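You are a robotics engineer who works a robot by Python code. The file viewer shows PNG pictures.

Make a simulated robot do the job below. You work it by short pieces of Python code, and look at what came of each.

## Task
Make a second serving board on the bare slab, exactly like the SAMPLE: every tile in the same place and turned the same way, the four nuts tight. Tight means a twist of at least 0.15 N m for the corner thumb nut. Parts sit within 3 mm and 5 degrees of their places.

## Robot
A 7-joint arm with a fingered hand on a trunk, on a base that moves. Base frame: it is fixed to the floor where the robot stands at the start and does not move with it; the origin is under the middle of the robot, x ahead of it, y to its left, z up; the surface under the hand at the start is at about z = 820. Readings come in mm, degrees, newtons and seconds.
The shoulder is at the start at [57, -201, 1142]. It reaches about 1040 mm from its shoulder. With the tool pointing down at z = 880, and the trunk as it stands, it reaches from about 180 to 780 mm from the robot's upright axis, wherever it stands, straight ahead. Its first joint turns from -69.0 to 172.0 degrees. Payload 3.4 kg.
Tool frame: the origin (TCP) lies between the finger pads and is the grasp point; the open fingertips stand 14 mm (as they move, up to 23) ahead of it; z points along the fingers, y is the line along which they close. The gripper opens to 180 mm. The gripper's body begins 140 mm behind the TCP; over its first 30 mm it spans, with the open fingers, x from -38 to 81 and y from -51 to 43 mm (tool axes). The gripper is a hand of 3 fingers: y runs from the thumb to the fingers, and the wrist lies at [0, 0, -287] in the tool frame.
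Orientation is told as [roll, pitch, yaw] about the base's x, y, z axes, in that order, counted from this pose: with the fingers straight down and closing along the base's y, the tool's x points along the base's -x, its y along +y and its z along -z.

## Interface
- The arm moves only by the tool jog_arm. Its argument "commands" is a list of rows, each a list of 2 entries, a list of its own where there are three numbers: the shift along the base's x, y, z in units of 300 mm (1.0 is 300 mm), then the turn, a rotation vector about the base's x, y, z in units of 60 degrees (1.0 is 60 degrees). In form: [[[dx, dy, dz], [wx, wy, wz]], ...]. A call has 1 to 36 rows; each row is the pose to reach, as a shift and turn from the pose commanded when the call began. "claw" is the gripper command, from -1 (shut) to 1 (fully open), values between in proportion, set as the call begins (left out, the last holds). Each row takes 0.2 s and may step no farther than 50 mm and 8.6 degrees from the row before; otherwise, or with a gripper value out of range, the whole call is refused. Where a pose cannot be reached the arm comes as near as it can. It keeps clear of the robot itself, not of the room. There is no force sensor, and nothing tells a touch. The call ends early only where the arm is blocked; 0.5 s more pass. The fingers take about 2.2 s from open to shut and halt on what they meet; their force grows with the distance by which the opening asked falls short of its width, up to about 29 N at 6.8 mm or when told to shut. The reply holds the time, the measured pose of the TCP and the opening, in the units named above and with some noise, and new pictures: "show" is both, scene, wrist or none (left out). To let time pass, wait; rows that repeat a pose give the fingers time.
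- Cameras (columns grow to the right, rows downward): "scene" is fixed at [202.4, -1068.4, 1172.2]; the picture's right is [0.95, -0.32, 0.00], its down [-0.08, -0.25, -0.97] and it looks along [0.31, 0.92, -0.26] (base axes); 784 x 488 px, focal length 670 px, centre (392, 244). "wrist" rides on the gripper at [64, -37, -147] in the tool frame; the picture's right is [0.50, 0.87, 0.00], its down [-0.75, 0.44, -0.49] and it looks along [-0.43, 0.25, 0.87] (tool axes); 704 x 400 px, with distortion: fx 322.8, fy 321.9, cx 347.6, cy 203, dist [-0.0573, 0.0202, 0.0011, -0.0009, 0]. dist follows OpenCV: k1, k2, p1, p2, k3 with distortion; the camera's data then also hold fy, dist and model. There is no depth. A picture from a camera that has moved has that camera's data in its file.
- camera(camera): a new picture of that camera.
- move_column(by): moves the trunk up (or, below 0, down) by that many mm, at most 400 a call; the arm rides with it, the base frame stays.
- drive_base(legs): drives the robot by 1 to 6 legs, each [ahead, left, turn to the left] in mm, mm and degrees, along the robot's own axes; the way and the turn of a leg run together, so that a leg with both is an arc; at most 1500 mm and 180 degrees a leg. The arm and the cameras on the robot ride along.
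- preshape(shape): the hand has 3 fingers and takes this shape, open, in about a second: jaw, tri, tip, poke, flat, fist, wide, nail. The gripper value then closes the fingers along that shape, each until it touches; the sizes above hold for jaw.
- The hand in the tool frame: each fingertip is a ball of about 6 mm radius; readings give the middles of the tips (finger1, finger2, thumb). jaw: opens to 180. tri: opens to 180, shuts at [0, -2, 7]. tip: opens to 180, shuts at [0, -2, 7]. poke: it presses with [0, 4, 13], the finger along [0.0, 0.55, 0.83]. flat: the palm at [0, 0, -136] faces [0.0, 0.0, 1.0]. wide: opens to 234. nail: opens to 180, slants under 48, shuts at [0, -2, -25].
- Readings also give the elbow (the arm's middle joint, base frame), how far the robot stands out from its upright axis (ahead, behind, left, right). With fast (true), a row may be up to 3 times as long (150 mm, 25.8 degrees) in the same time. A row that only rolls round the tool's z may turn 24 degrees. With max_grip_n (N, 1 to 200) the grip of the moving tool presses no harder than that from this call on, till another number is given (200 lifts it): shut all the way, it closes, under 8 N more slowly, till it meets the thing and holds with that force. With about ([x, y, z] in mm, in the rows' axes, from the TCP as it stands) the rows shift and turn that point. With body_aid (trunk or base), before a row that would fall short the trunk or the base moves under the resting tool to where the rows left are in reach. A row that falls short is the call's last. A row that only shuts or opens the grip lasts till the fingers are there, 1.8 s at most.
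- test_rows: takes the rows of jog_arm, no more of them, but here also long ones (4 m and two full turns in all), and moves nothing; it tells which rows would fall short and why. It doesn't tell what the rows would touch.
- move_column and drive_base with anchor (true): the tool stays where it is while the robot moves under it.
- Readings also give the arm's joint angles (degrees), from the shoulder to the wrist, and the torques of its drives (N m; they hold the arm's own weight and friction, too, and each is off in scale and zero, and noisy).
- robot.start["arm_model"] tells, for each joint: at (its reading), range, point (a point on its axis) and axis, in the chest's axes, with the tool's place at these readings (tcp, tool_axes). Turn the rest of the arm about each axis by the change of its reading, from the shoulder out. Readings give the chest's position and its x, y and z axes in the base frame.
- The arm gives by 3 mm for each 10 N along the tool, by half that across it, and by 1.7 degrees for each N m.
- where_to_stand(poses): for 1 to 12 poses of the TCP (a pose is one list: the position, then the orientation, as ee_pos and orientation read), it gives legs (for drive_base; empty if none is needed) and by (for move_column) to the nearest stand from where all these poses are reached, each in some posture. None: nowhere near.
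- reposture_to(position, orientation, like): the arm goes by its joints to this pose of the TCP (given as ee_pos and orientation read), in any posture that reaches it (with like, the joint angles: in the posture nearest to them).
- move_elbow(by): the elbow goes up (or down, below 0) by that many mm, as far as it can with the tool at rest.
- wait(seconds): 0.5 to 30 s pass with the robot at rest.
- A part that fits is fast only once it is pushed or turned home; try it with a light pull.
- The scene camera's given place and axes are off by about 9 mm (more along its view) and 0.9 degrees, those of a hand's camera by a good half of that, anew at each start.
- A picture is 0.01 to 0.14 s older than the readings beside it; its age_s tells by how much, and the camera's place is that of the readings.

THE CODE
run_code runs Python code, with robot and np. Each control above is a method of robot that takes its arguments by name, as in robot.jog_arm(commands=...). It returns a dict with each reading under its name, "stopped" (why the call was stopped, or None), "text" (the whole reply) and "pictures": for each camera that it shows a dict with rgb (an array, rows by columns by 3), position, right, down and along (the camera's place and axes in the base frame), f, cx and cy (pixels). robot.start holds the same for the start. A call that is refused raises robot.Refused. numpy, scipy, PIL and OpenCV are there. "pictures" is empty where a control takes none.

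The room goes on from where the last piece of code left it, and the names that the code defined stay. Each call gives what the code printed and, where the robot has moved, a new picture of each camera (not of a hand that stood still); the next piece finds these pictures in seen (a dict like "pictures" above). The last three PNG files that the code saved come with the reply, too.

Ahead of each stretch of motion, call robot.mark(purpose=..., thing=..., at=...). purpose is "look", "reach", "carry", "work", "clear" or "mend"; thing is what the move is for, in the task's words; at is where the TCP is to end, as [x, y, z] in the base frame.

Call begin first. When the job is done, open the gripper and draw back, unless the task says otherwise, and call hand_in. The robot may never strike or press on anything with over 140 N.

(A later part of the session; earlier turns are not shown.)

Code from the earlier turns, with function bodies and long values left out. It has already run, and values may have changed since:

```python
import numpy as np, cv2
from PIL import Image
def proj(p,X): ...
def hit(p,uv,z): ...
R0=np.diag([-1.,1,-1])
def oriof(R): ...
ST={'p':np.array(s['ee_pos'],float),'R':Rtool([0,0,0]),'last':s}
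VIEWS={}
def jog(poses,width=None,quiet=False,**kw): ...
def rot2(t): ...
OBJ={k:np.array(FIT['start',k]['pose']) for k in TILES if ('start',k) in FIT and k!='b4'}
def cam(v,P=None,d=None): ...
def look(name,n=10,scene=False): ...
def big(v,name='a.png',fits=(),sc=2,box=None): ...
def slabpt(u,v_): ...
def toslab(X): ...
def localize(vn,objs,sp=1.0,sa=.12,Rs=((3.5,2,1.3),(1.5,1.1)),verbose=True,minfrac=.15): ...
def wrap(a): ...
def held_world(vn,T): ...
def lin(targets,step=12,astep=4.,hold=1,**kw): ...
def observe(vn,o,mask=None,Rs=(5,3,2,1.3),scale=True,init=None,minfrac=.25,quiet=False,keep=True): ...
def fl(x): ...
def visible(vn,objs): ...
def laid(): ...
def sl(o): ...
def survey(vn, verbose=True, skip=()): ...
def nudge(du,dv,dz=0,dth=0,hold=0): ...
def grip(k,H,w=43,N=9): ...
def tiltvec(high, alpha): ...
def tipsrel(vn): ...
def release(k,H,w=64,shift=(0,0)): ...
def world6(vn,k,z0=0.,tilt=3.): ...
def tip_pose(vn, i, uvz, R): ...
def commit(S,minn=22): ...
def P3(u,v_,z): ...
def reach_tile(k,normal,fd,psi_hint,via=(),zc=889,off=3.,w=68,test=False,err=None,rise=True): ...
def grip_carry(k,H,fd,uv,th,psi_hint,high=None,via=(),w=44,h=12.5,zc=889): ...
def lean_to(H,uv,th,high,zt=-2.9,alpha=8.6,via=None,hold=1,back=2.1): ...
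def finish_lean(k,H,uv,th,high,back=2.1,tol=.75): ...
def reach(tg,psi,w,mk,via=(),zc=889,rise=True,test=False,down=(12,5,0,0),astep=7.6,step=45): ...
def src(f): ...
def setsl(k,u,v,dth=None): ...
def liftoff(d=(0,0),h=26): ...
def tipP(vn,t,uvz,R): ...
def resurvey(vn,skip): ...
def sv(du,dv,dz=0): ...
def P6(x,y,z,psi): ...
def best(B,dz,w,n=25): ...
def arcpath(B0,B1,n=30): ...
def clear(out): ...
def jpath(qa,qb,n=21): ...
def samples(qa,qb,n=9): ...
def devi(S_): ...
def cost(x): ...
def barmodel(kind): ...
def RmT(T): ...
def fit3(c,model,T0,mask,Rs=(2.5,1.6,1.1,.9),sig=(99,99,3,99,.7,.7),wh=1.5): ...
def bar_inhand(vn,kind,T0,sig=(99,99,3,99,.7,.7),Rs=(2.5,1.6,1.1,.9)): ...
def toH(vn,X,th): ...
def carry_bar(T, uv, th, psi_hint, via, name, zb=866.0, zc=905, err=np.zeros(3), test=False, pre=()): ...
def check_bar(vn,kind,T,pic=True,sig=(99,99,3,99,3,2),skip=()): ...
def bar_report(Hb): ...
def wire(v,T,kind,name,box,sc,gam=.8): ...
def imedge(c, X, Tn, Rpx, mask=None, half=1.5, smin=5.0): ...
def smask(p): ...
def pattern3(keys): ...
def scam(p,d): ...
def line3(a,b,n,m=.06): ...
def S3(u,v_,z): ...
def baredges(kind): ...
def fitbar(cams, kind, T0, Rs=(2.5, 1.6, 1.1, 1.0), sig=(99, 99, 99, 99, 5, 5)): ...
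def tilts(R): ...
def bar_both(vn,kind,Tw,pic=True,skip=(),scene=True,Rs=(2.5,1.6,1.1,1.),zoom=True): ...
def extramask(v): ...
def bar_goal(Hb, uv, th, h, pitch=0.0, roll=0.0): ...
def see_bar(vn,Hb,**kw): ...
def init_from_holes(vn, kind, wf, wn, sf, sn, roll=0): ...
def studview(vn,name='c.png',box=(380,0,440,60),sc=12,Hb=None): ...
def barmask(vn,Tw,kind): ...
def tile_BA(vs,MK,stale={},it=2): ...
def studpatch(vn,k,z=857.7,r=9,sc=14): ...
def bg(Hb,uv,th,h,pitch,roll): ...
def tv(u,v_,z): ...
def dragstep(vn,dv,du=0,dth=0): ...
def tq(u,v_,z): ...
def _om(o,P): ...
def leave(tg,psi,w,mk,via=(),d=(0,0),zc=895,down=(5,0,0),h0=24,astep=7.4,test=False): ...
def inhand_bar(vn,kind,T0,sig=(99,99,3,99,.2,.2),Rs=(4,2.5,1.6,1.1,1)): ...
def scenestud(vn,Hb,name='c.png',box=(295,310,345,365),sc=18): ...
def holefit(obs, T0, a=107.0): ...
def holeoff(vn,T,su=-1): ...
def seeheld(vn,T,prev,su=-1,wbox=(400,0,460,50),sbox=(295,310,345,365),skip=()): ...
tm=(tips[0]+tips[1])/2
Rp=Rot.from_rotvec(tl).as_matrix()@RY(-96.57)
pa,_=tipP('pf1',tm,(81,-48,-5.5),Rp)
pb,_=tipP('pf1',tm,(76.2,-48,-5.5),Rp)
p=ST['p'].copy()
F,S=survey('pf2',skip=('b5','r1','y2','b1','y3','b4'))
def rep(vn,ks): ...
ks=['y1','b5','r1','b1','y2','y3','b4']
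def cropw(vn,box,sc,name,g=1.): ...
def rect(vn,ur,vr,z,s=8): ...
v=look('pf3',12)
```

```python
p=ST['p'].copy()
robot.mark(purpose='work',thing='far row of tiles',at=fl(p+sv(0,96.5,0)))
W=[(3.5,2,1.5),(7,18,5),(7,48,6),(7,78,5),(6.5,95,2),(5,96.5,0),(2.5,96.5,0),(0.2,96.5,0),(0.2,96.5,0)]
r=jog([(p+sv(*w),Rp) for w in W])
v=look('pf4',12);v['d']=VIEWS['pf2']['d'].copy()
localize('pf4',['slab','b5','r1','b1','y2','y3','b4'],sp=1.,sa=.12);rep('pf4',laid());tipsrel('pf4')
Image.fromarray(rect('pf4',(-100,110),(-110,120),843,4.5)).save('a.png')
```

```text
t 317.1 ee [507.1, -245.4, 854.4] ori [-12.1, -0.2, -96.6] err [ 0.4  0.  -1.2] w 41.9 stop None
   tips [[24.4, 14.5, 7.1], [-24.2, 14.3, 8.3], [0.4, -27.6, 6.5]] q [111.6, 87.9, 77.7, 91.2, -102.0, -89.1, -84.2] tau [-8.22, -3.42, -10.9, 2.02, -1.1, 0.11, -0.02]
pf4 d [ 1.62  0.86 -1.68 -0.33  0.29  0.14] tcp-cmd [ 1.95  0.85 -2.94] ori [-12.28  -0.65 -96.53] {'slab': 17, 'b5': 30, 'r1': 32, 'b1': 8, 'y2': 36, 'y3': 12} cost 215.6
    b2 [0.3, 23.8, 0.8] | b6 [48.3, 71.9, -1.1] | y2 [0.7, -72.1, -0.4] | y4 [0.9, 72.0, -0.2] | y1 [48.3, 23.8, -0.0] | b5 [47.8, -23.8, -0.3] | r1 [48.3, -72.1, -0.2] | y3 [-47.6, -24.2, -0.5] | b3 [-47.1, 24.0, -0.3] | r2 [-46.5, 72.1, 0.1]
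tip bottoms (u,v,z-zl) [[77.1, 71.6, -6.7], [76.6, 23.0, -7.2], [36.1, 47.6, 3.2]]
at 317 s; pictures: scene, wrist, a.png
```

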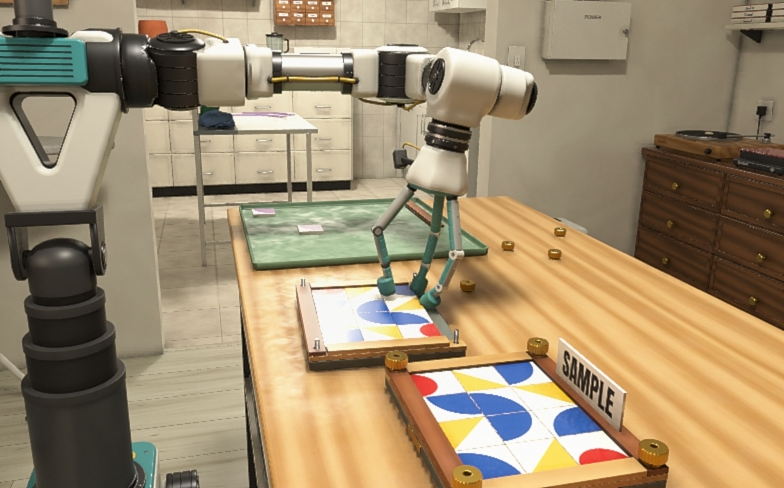

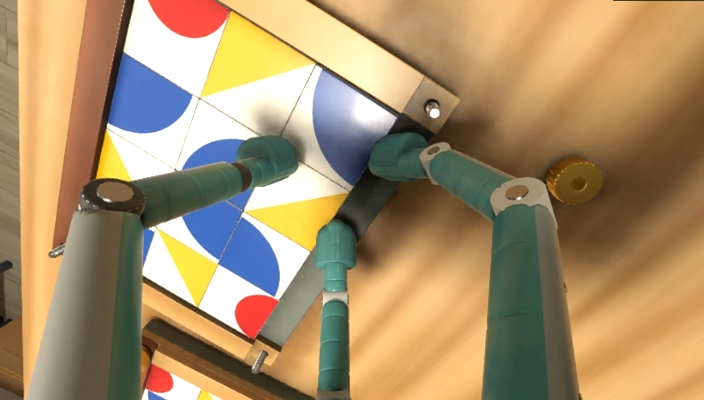

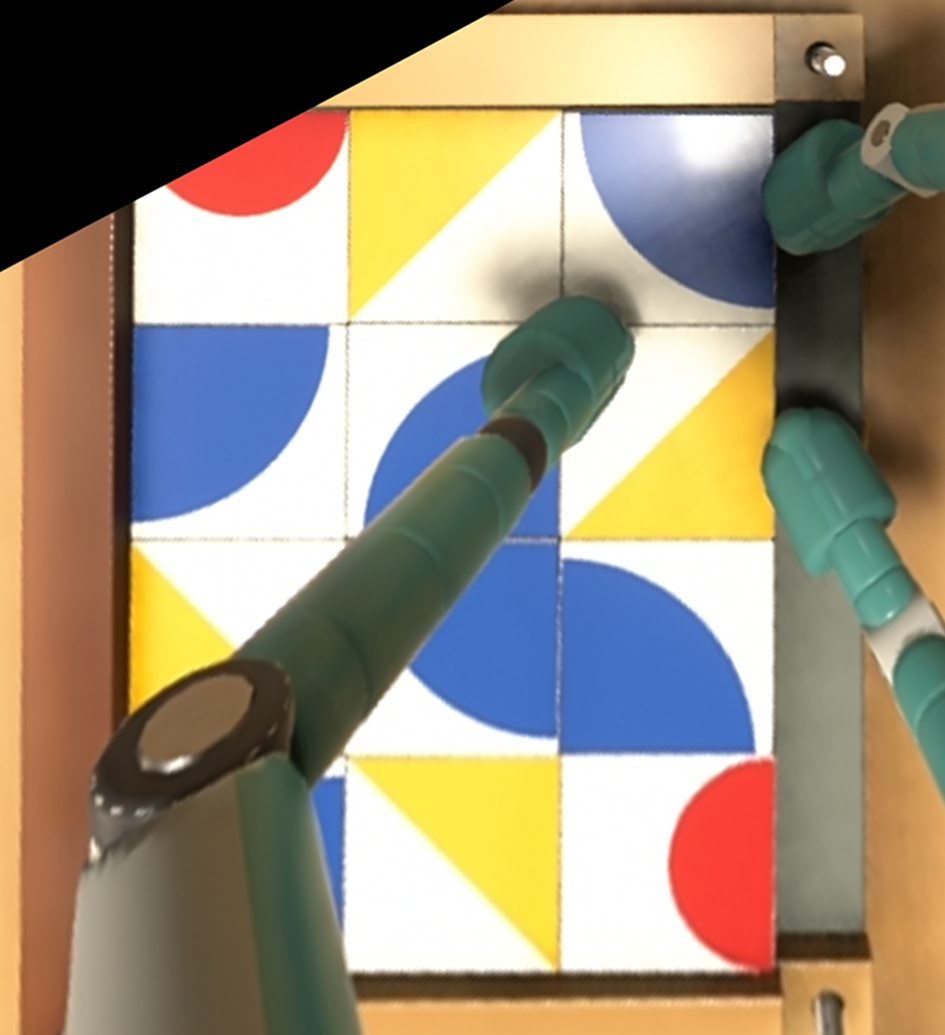

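```python
v=VIEWS['pf4'];c=cam(v)
S=hit(c,np.array([[433.5,112.5]]),857.7)
im=v['rgb'][104:122,424:442].min(2);w=np.clip(im-200,0,None);yy,xx=np.mgrid[104:122,424:442];px=np.array([[(w*xx).sum()/w.sum(),(w*yy).sum()/w.sum()]]);S=hit(c,px,857.7)[0]
print(px,toslab(S))
f=observe('pf4','slab',Rs=(3,2,1.2),scale=False,quiet=True,keep=False,minfrac=.05);print(None if f is None else toslab(f['pose']))
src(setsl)
d2=OBJ['d2'];psi=d2[2];tgd=np.r_[d2[:2]-rot2(psi)@[18.,-5.9],838.]-[-1,0,.7]*np.array([1,1,0]);print(tgd)
r=leave(tgd+[0,0,20],psi,40,('reach','dark frame bar',tgd),via=[(560,-120)],d=(3,0),zc=900,down=(5,0,0),test=True)
```

```text
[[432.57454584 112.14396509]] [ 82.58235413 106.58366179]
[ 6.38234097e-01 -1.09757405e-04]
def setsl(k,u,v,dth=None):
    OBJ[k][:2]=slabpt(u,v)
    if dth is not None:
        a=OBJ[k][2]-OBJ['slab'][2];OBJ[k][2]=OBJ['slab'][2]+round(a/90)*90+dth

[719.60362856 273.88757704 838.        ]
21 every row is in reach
at 317 s; pictures: scene, wrist
```

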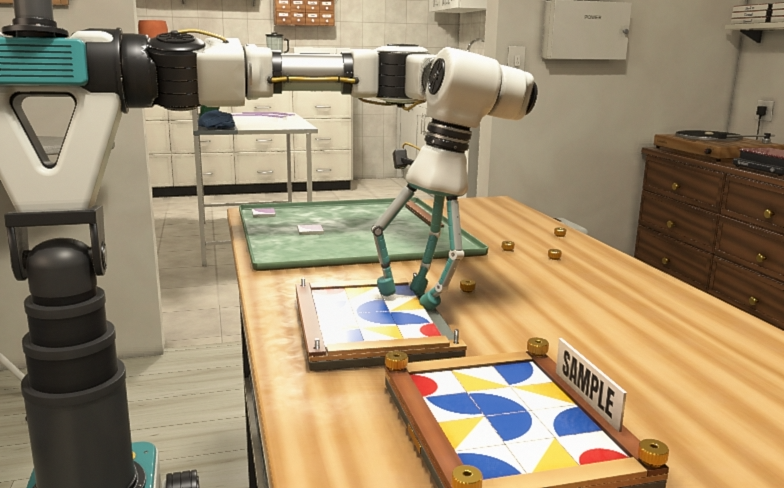

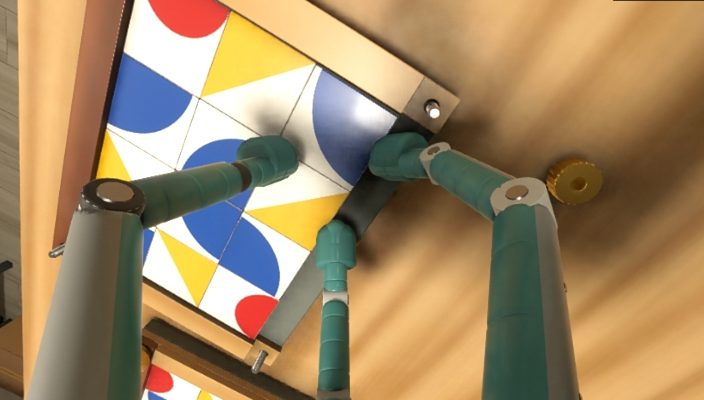

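```python
r=nudge(-1.1,0,0,hold=1)
v=look('pf5',12)
r=leave(tgd+[0,0,20],psi,40,('reach','dark frame bar',tgd),via=[(560,-120)],d=(3.5,0),zc=900,down=(5,0,0))
v=look('hv_d2',12,scene=True);v['d']=np.zeros(6);c=cam(v)
T,R_,F=fitbar([(c,v['mask']|extramask(v),1,True)],'d',np.r_[d2[:2],837.2,d2[2],0,0],Rs=(5,3,2,1.4,1.),sig=(99,99,.5,99,.1,.1));print(T.round(2),F[0]['good'].sum(),len(F[0]['good']))
RH=c['Rt']@R0;print('in hand',(RH.T@(T[:3]-c['tcp'])).round(2),wrap(T[3]-oriof(c['Rt'])[2]));big(v,'a.png',F)
```

```text
t 317.9 ee [506.3, -245.5, 854.8] ori [-12.1, -0.2, -96.6] err [ 0.7 -0.2 -0.8] w 43.7 stop None
   tips [[24.9, 15.8, 7.3], [-23.7, 14.2, 7.4], [0.4, -27.6, 6.5]] q [111.6, 88.1, 77.7, 91.3, -102.0, -89.2, -84.4] tau [-8.56, -2.99, -10.98, 1.92, -1.29, 0.29, -0.03]
t 323.2 ee [718.6, 274.2, 856.2] ori [-0.2, 0.0, -92.7] err [-1.   0.3 -1.8] w 39.6 stop None
   tips [[23.2, 13.3, 7.5], [-22.9, 13.0, 6.7], [0.2, -25.7, 6.6]] q [100.1, 24.3, 89.2, 91.4, -92.0, -89.7, -25.1] tau [16.02, 0.84, -11.4, 0.98, -0.6, 0.2, -0.01]
[ 7.1271e+02  2.5667e+02  8.3619e+02 -9.2670e+01 -0.0000e+00  1.0000e-01] 105 122
in hand [ 17.68  -4.93 -20.29] 0.02305644042610311
at 323 s; pictures: scene, wrist, a.png
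```

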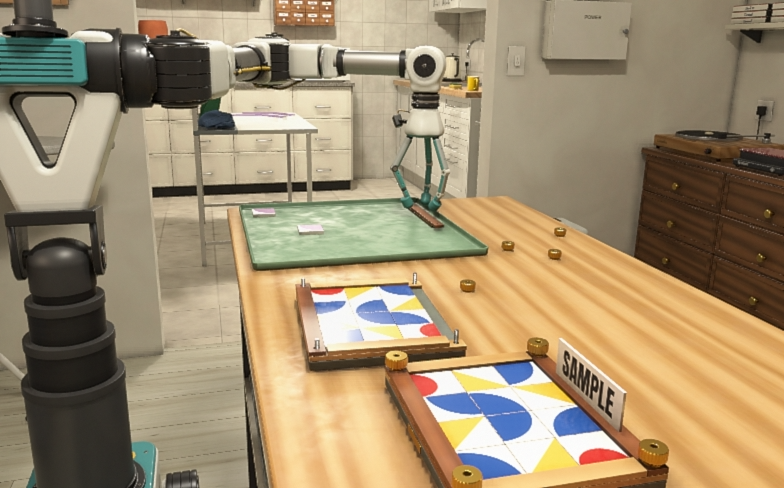

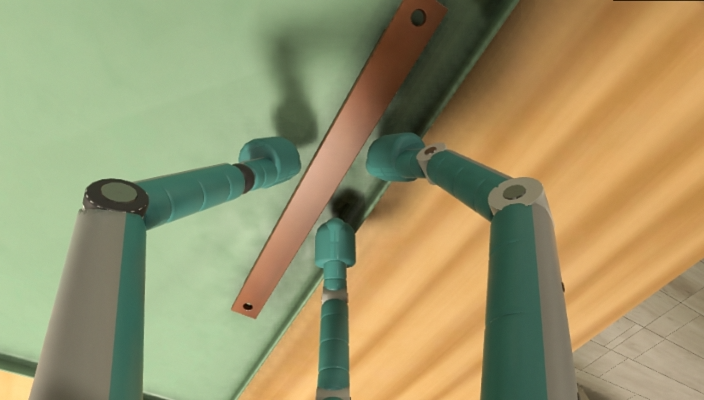

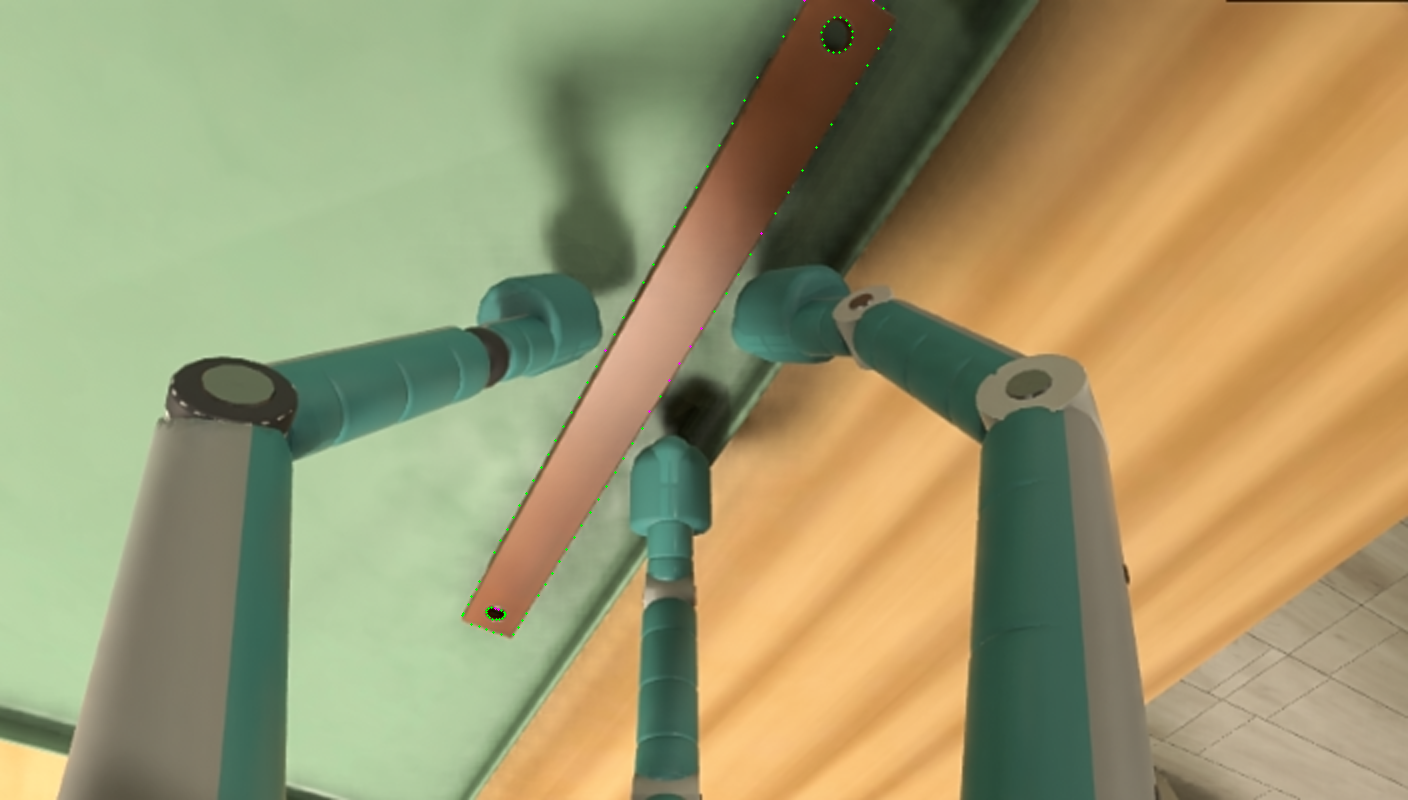

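```python
p=ST['p'].copy();R=ST['R'];dxy=np.r_[rot2(ST['yaw'])@[-.3,.9],0]
r=jog([(p+dxy+[0,0,-7],R),(p+dxy+[0,0,-14],R),(p+dxy+[0,0,-17.3],R),(p+dxy+[0,0,-17.3],R)])
p=ST['p'].copy()
r=jog([(p,R),(p,R)],24,max_grip_n=4.5)
robot.mark(purpose='carry',thing='dark frame bar',at=fl(np.r_[slabpt(88.6,18),848]))
r=jog([(p+[0,0,d],R) for d in(3,9,18,30)])
v=look('lf_d2',12);Th2,F=inhand_bar('lf_d2','d',[18,-5.9,-2.7,0,0.5,1.2],sig=(99,99,3,99,1,1));big(v,'a.png',F)
```

```text
t 324.3 ee [720.4, 273.8, 841.1] ori [-0.2, 0.0, -92.7] err [-0.1 -0.3  0.4] w 39.6 stop None
   tips [[23.2, 13.3, 7.5], [-22.9, 13.0, 6.7], [0.2, -25.7, 6.6]] q [98.7, 24.6, 90.9, 91.1, -90.8, -88.5, -25.0] tau [14.82, 1.03, -10.73, 0.64, -0.51, 0.28, 0.05]
t 325.5 ee [720.4, 273.8, 841.0] ori [-0.2, 0.0, -92.7] err [-0.1 -0.3  0.3] w 27.6 stop None
   tips [[13.0, 9.2, 5.7], [-12.6, 9.3, 5.6], [-0.6, -19.4, 6.8]] q [98.7, 24.6, 90.9, 91.1, -90.8, -88.5, -25.0] tau [15.13, 1.05, -11.21, 1.24, -0.68, 0.15, -0.03]
t 326.9 ee [719.5, 276.5, 869.1] ori [-0.1, 0.0, -92.7] err [-1.   2.4 -1.6] w 26.3 stop None
   tips [[14.4, 8.9, 5.9], [-14.1, 7.9, 5.5], [-0.3, -20.3, 6.7]] q [100.7, 24.3, 87.6, 91.0, -92.6, -90.9, -24.7] tau [16.36, -0.23, -11.86, -0.13, -0.72, 0.09, 0.04]
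in hand [17.85, -6.28, -3.24, 0.65, 1.69, 1.96] 78 104 tips in bar frame [[-32.0, 15.4, -4.2], [-3.5, 14.2, -2.8], [-17.6, -13.9, -3.7]]
at 327 s; pictures: scene, wrist, a.png
```

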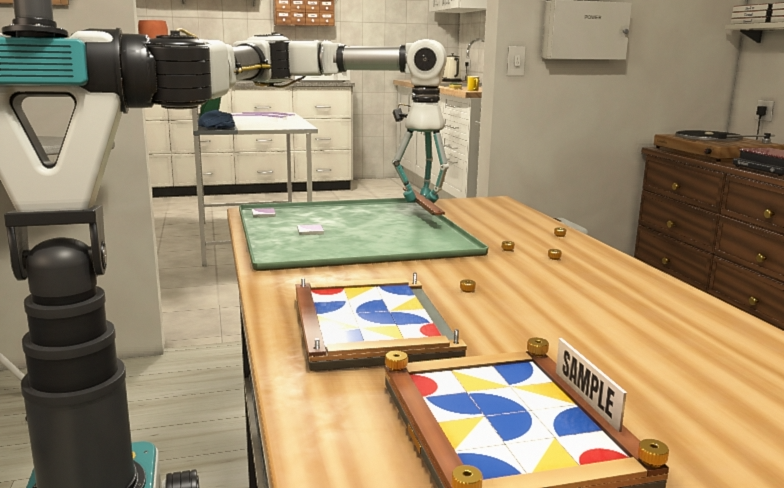

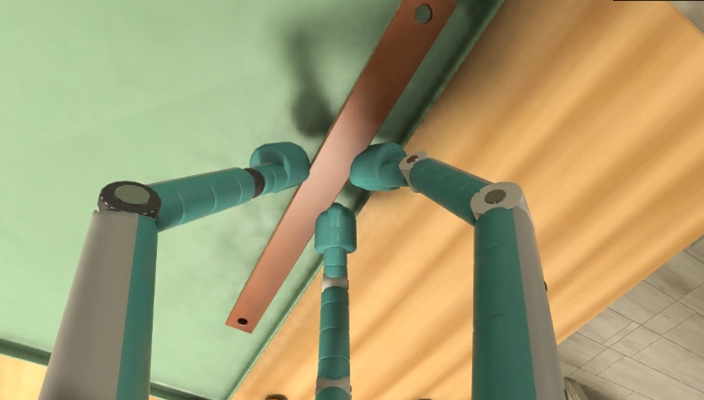

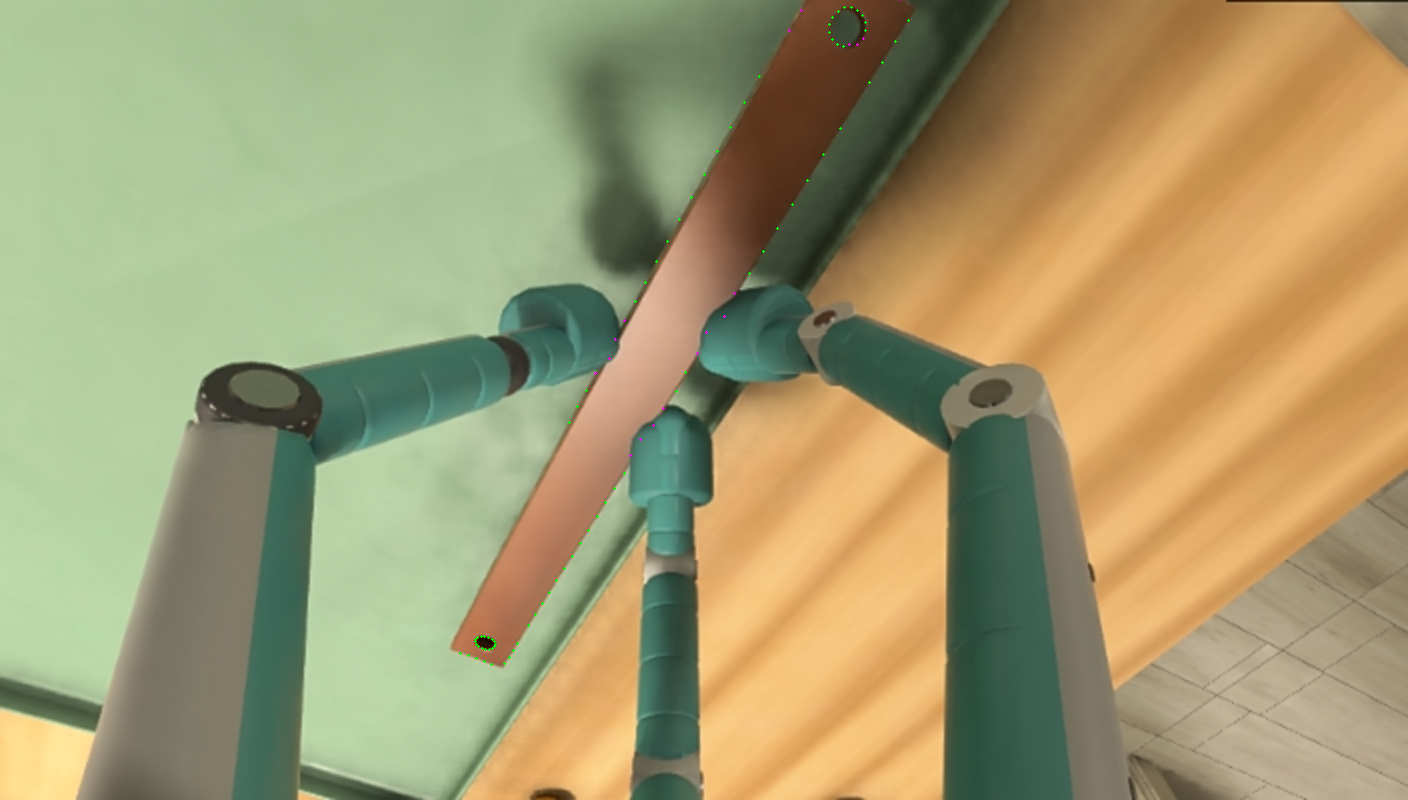

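```python
for k,(u,v_) in dict(b6=(47.6,71.9),y1=(47.7,23.8),b5=(47.7,-23.9),r1=(48.1,-72.1),y4=(-.3,72.3),b2=(-.4,24.1),b1=(-.5,-23.9),y2=(0,-71.9),r2=(-48.3,72.4),b3=(-48.4,24.3),y3=(-48.5,-23.8),b4=(-48.2,-71.9)).items(): setsl(k,u,v_)
Tc=Th2.copy();Tc[5]=2.4;Tc[4]=1.2
r=carry_bar(Tc,(82.75,0),-90,-96,[(640,40),(560,-150)],'dark frame bar',zb=860.,err=np.array([1.4,.8,-1.]))
v=look('hv_d2b',12,scene=True)
cropw('hv_d2b',(395,0,455,45),14,'a.png');cropw('hv_d2b',(215,295,270,340),14,'b.png')
s=v['scene'];Image.fromarray(cv2.resize(s['rgb'][245:350,385:485].astype(np.uint8),None,fx=10,fy=10,interpolation=cv2.INTER_CUBIC)).save('c.png')
```

```text
t 331.8 ee [527.0, -277.2, 876.0] ori [-1.3, -2.6, -97.3] err [-1.6  0.2  0.6] w 26.6 stop None
   tips [[14.4, 8.9, 5.9], [-14.1, 7.9, 5.5], [0.2, -19.4, 7.2]] q [111.1, 91.1, 71.7, 92.8, -91.0, -92.1, -88.6] tau [-9.49, -4.25, -11.27, 0.74, -0.69, 0.17, 0.02]
at 332 s; pictures: scene, wrist, a.png, b.png, c.png
```

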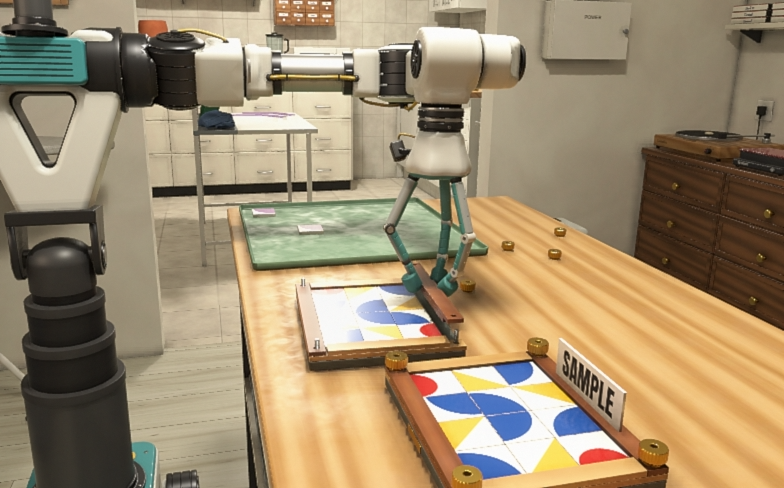

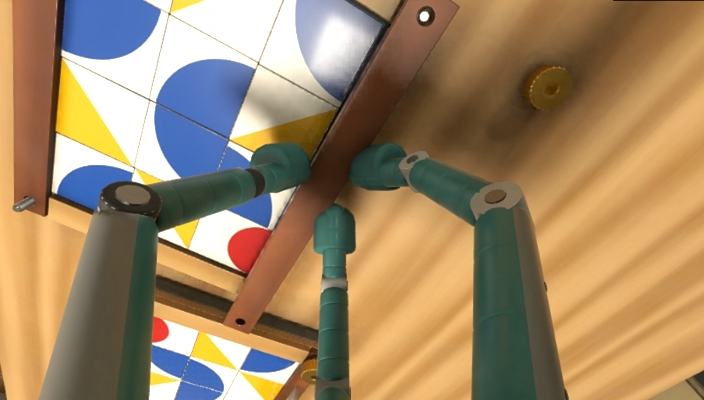

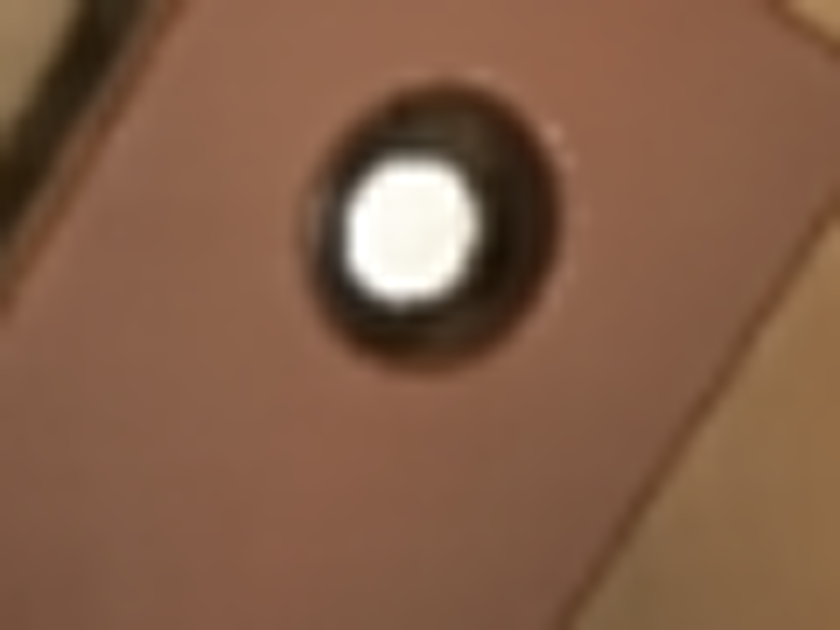

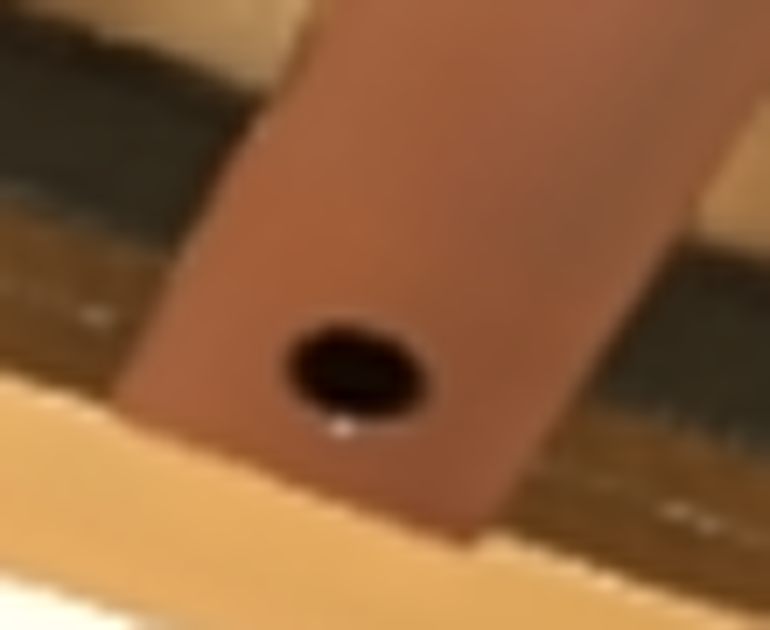

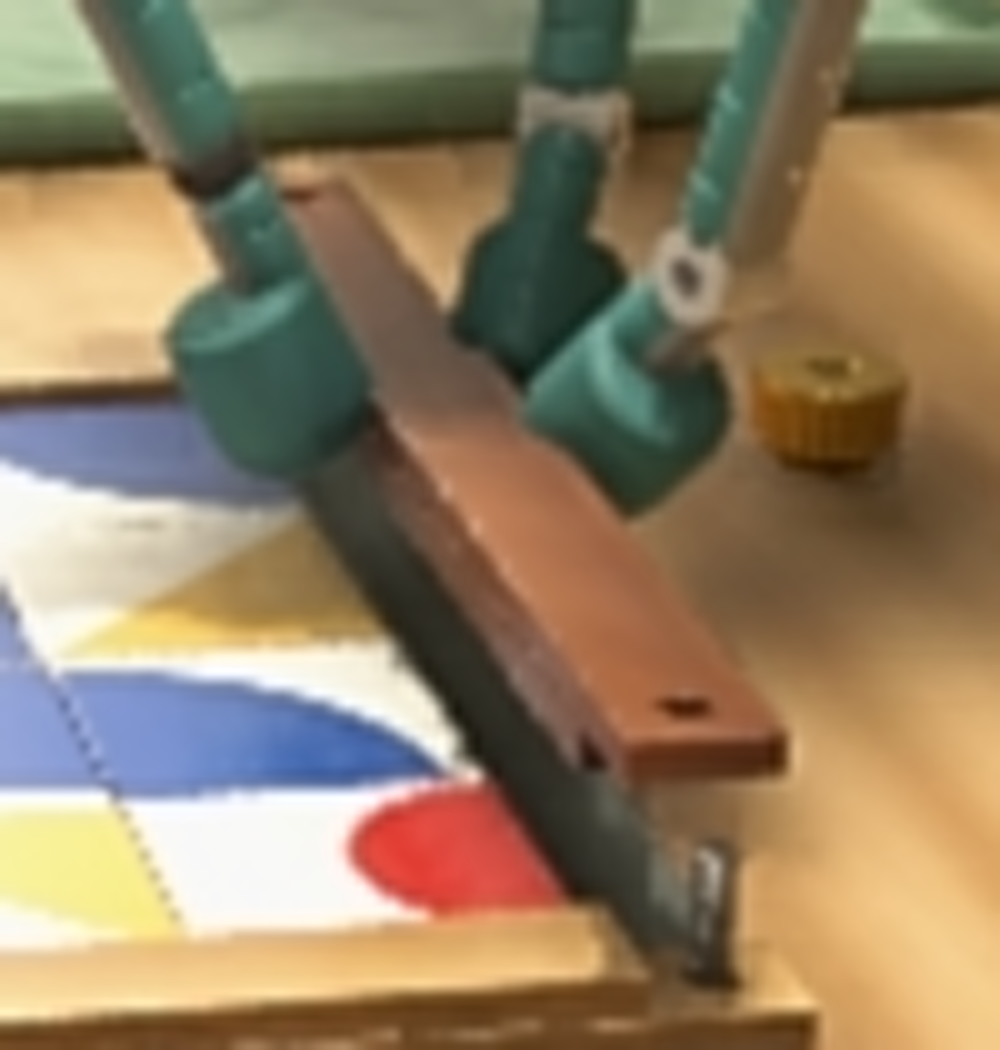

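```python
def loc_held(vn,T,skip=(),prev=None):
    v=VIEWS[vn];v['d']=np.zeros(6) if prev is None else VIEWS[prev]['d']*np.r_[0,0,0,1,1,1];v.setdefault('mask0',v['mask'].copy())
    X,R=held_world(vn,T);C=np.array([[x,y,z] for x in(-118,118) for y in(-11.5,11.5) for z in(0,-12)])@R.T+X
    m=v['mask0'].astype(np.uint8);cv2.fillConvexPoly(m,cv2.convexHull(proj(cam(v),C).astype(np.int32)),1);v['mask']=(m>0)|extramask(v)
    for it in range(2): F=localize(vn,[k for k in visible(vn,laid()) if k not in skip],verbose=it==1)
    return F
F=loc_held('hv_d2b',Tc);rep('hv_d2b',visible('hv_d2b',laid()))
obs=[('hv_d2b','w',-1,(425.4,15.8)),('hv_d2b','w',1,(239.9,321.1)),('hv_d2b','s',1,(452.8,315.2)),('hv_d2b','s',-1,(414.3,263.8))]
Td2=holefit(obs,Tc);holeoff('hv_d2b',Td2,1)
def whitepx(vn,box,th=200):
    x0,y0,x1,y1=box;w=np.clip(VIEWS[vn]['rgb'][y0:y1,x0:x1].min(2)-th,0,None);yy,xx=np.mgrid[y0:y1,x0:x1];return np.array([[(w*xx).sum()/w.sum(),(w*yy).sum()/w.sum()]])
px=whitepx('hv_d2b',(415,5,436,27),120);print(px,toslab(hit(cam(VIEWS['hv_d2b']),px,857.7)[0]))
H=dict(T=Td2,vn='hv_d2b',kind='d');studview('hv_d2b','a.png',(0,185,50,225),16,H);scenestud('hv_d2b',H,'c.png',(430,300,480,355))
```

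```text
hv_d2b d [ 1.03 -0.45 -1.08  0.17  0.39 -0.17] tcp-cmd [-0.66 -0.42 -0.37] ori [ -1.7   -2.48 -97.41] {'b2': 22, 'b6': 12, 'b1': 11, 'y2': 16, 'y1': 12, 'b5': 13, 'r1': 23, 'y3': 28, 'b3': 20, 'b4': 16} cost 161.1
    b2 [-0.3, 24.2, -0.4] | b6 [43.9, 75.8, -10.2] | b1 [-0.5, -23.9, -1.0] | y2 [-0.2, -71.7, -0.6] | y1 [47.7, 23.8, -0.2] | b5 [47.0, -24.2, 0.6] | r1 [47.6, -72.0, -0.9] | y3 [-48.4, -24.0, -0.5] | b3 [-48.5, 24.2, -0.3] | b4 [-48.1, -72.1, -0.6]
T [17.98, -6.45, -2.98, -0.18, 1.2, 1.53] res [0.17, -0.36, -0.49, 0.45, 0.81, 1.35, 0.37, 0.21]
hole - stud (u,v,h): [[-0.24, -1.66, 7.52], [-4.22, -1.6, 11.04]]
[[424.87540747  15.37311817]] [ 84.36362688 106.48580028]
at 332 s; pictures: a.png, c.png
```

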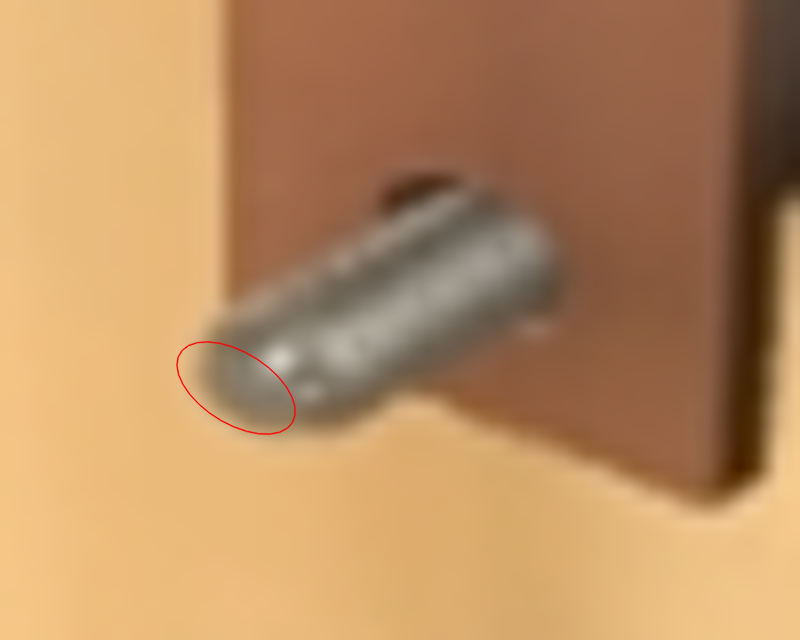

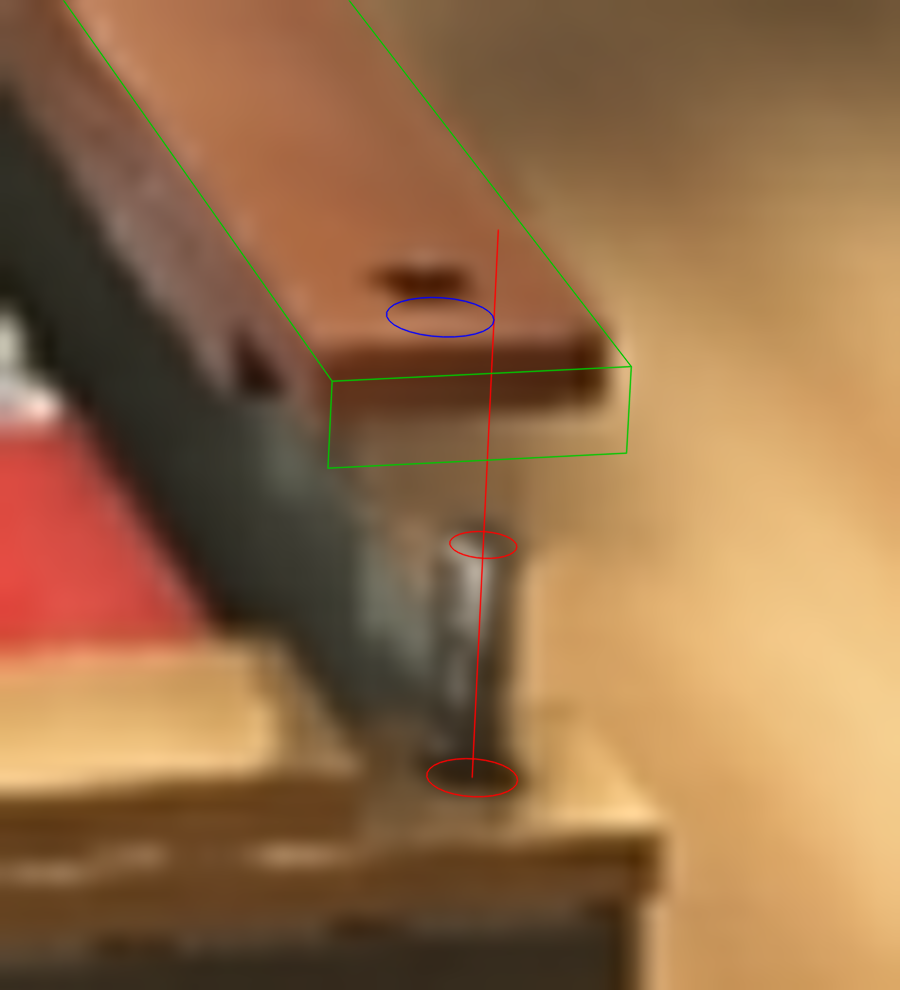

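```python
for k in laid(): q=sl(k);setsl(k,q[0]-1.0,q[1])
for k,u in dict(b5=46.3,r1=46.7).items(): q=sl(k);setsl(k,u,q[1])
F=loc_held('hv_d2b',Tc,skip=('b6',));rep('hv_d2b',visible('hv_d2b',laid()))
c=cam(VIEWS['hv_d2b']);print(toslab(hit(c,px,857.7)[0]),toslab(hit(c,np.array([[15.4,208.2]]),857.7)[0]))
Td2=holefit(obs,Tc);holeoff('hv_d2b',Td2,1)
H=dict(T=Td2,vn='hv_d2b',kind='d');studview('hv_d2b','a.png',(0,185,50,225),16,H);scenestud('hv_d2b',H,'c.png',(430,300,480,355))
Image.fromarray(rect('hv_d2b',(-100,110),(-120,120),843,4.5)).save('b.png')
```

```text
hv_d2b d [ 0.1  -0.26 -1.    0.15  0.39 -0.2 ] tcp-cmd [-1.6  -0.24 -0.3 ] ori [ -1.7   -2.5  -97.44] {'b2': 22, 'b1': 11, 'y2': 16, 'y1': 13, 'b5': 13, 'r1': 23, 'y3': 28, 'b3': 20, 'b4': 16} cost 78.3
    b2 [-1.3, 24.3, -0.4] | b6 [43.0, 75.9, -10.3] | b1 [-1.5, -23.9, -1.0] | y2 [-1.2, -71.7, -0.7] | y1 [48.1, 25.2, -0.2] | b5 [46.1, -24.2, 0.5] | r1 [46.6, -72.0, -0.9] | y3 [-49.4, -23.9, -0.6] | b3 [-49.5, 24.3, -0.4] | b4 [-49.2, -72.1, -0.7]
[ 83.46383444 106.55735669] [ -83.19586491 -106.11218909]
T [17.99, -6.36, -3.01, -0.15, 1.2, 1.53] res [0.2, -0.27, -0.3, 0.51, 0.3, 1.3, -0.04, 0.22]
hole - stud (u,v,h): [[-1.11, -1.61, 7.51], [-5.09, -1.54, 11.15]]
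at 332 s; pictures: a.png, c.png, b.png
```

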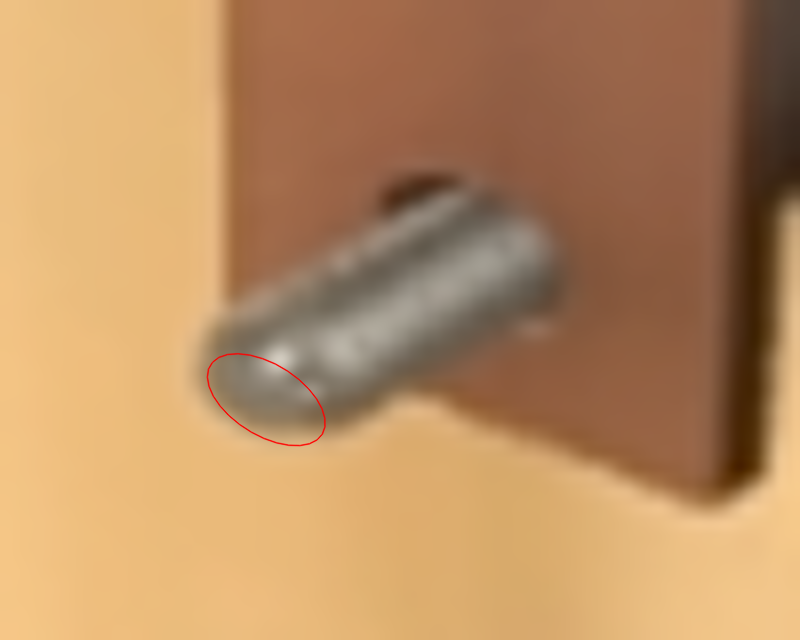

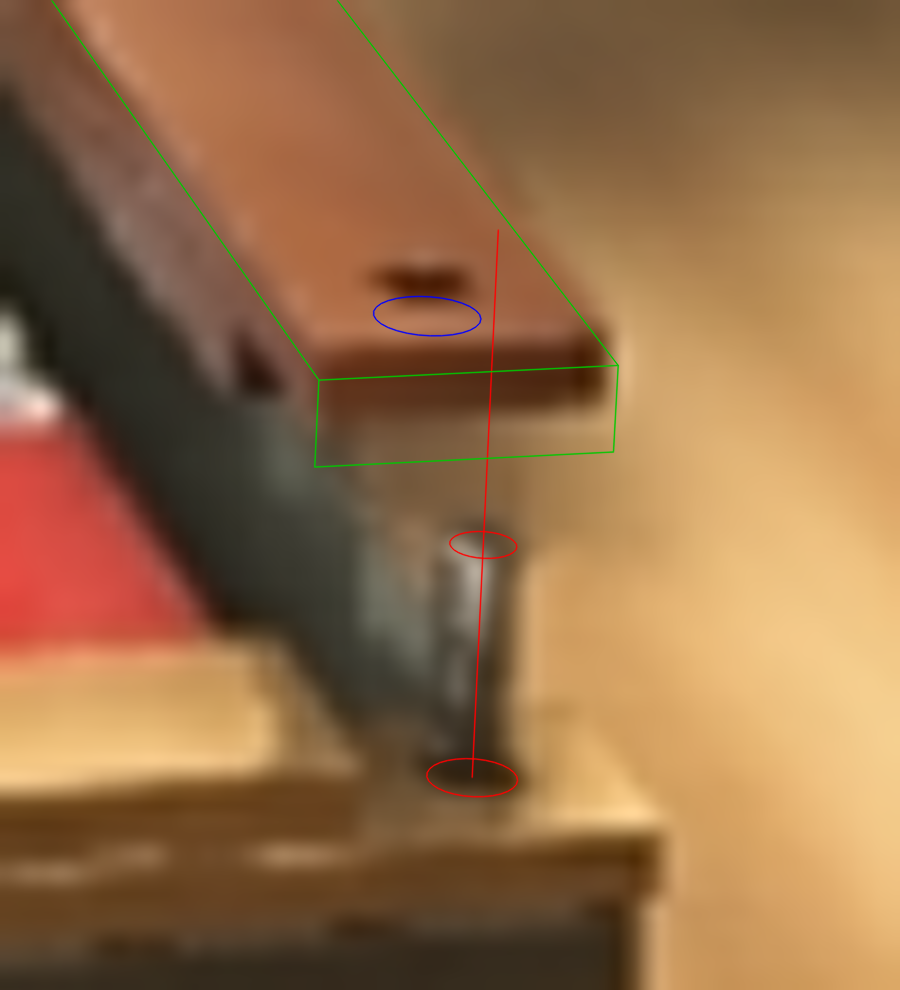

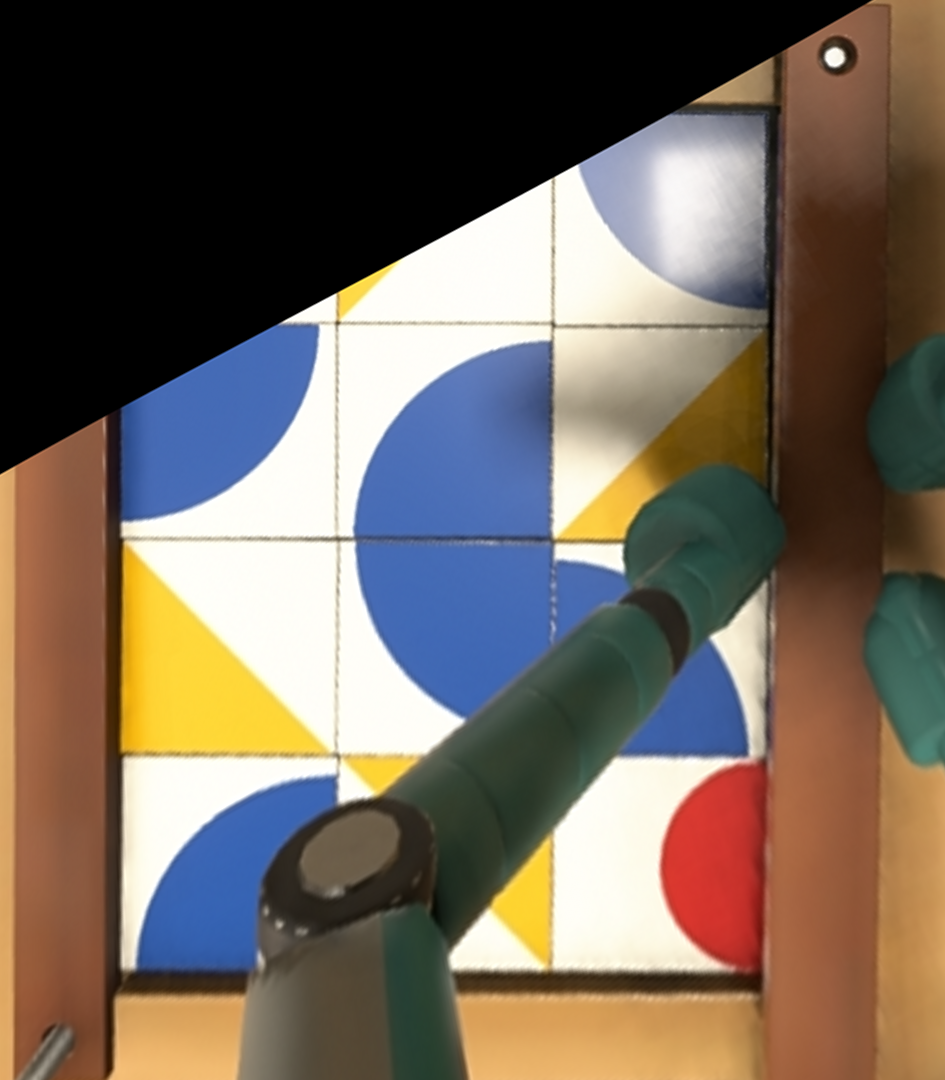

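```python
g=bg(H,(83.1,-0.3),-90.15,2.6,0.,0.);print(g[0]-ST['p'])
r=lin([g],step=5,hold=1)
def seeheld(vn,T,prev,su=1,wbox=(395,0,455,45),sbox=(430,300,480,355),skip=('b6',)):
    v=look(vn,12,scene=True);loc_held(vn,T,skip,prev);H=dict(T=T,vn=vn,kind='d');o=holeoff(vn,T,su)
    try: px=whitepx(vn,(413,3,438,29),130);print('stud seen at',px.round(1),toslab(hit(cam(v),px,857.7)[0]).round(2))
    except Exception as e: print(e)
    studview(vn,'a.png',wbox,14,H);scenestud(vn,H,'c.png',sbox);return H,o
H,o=seeheld('hv_d2c',Td2,'hv_d2b')
```

```text
[ 3.20905413  0.88043408 -6.06755492]
t 332.8 ee [529.9, -275.5, 869.0] ori [-0.7, -1.6, -96.4] err [-1.9  1.  -0.3] w 26.6 stop None
   tips [[14.4, 8.9, 5.9], [-14.1, 7.9, 5.5], [0.2, -19.4, 7.2]] q [111.6, 91.3, 72.1, 92.5, -90.2, -92.1, -89.3] tau [-9.33, -5.14, -11.02, 1.22, -0.63, 0.26, -0.02]
hv_d2c d [ 1.13  0.44 -1.07  0.13  0.4  -0.32] tcp-cmd [-0.53  1.4  -1.39] ori [ -1.06  -1.52 -96.65] {'b2': 22, 'b1': 10, 'y2': 9, 'y1': 18, 'b5': 23, 'r1': 32, 'y3': 28, 'b3': 19, 'b4': 17} cost 74.8
hole - stud (u,v,h): [[1.69, 1.46, 1.8], [0.73, 1.47, 1.78]]
stud seen at [[424.9  15.2]] [ 85.4  109.24]
at 333 s; pictures: scene, wrist, a.png, c.png
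```

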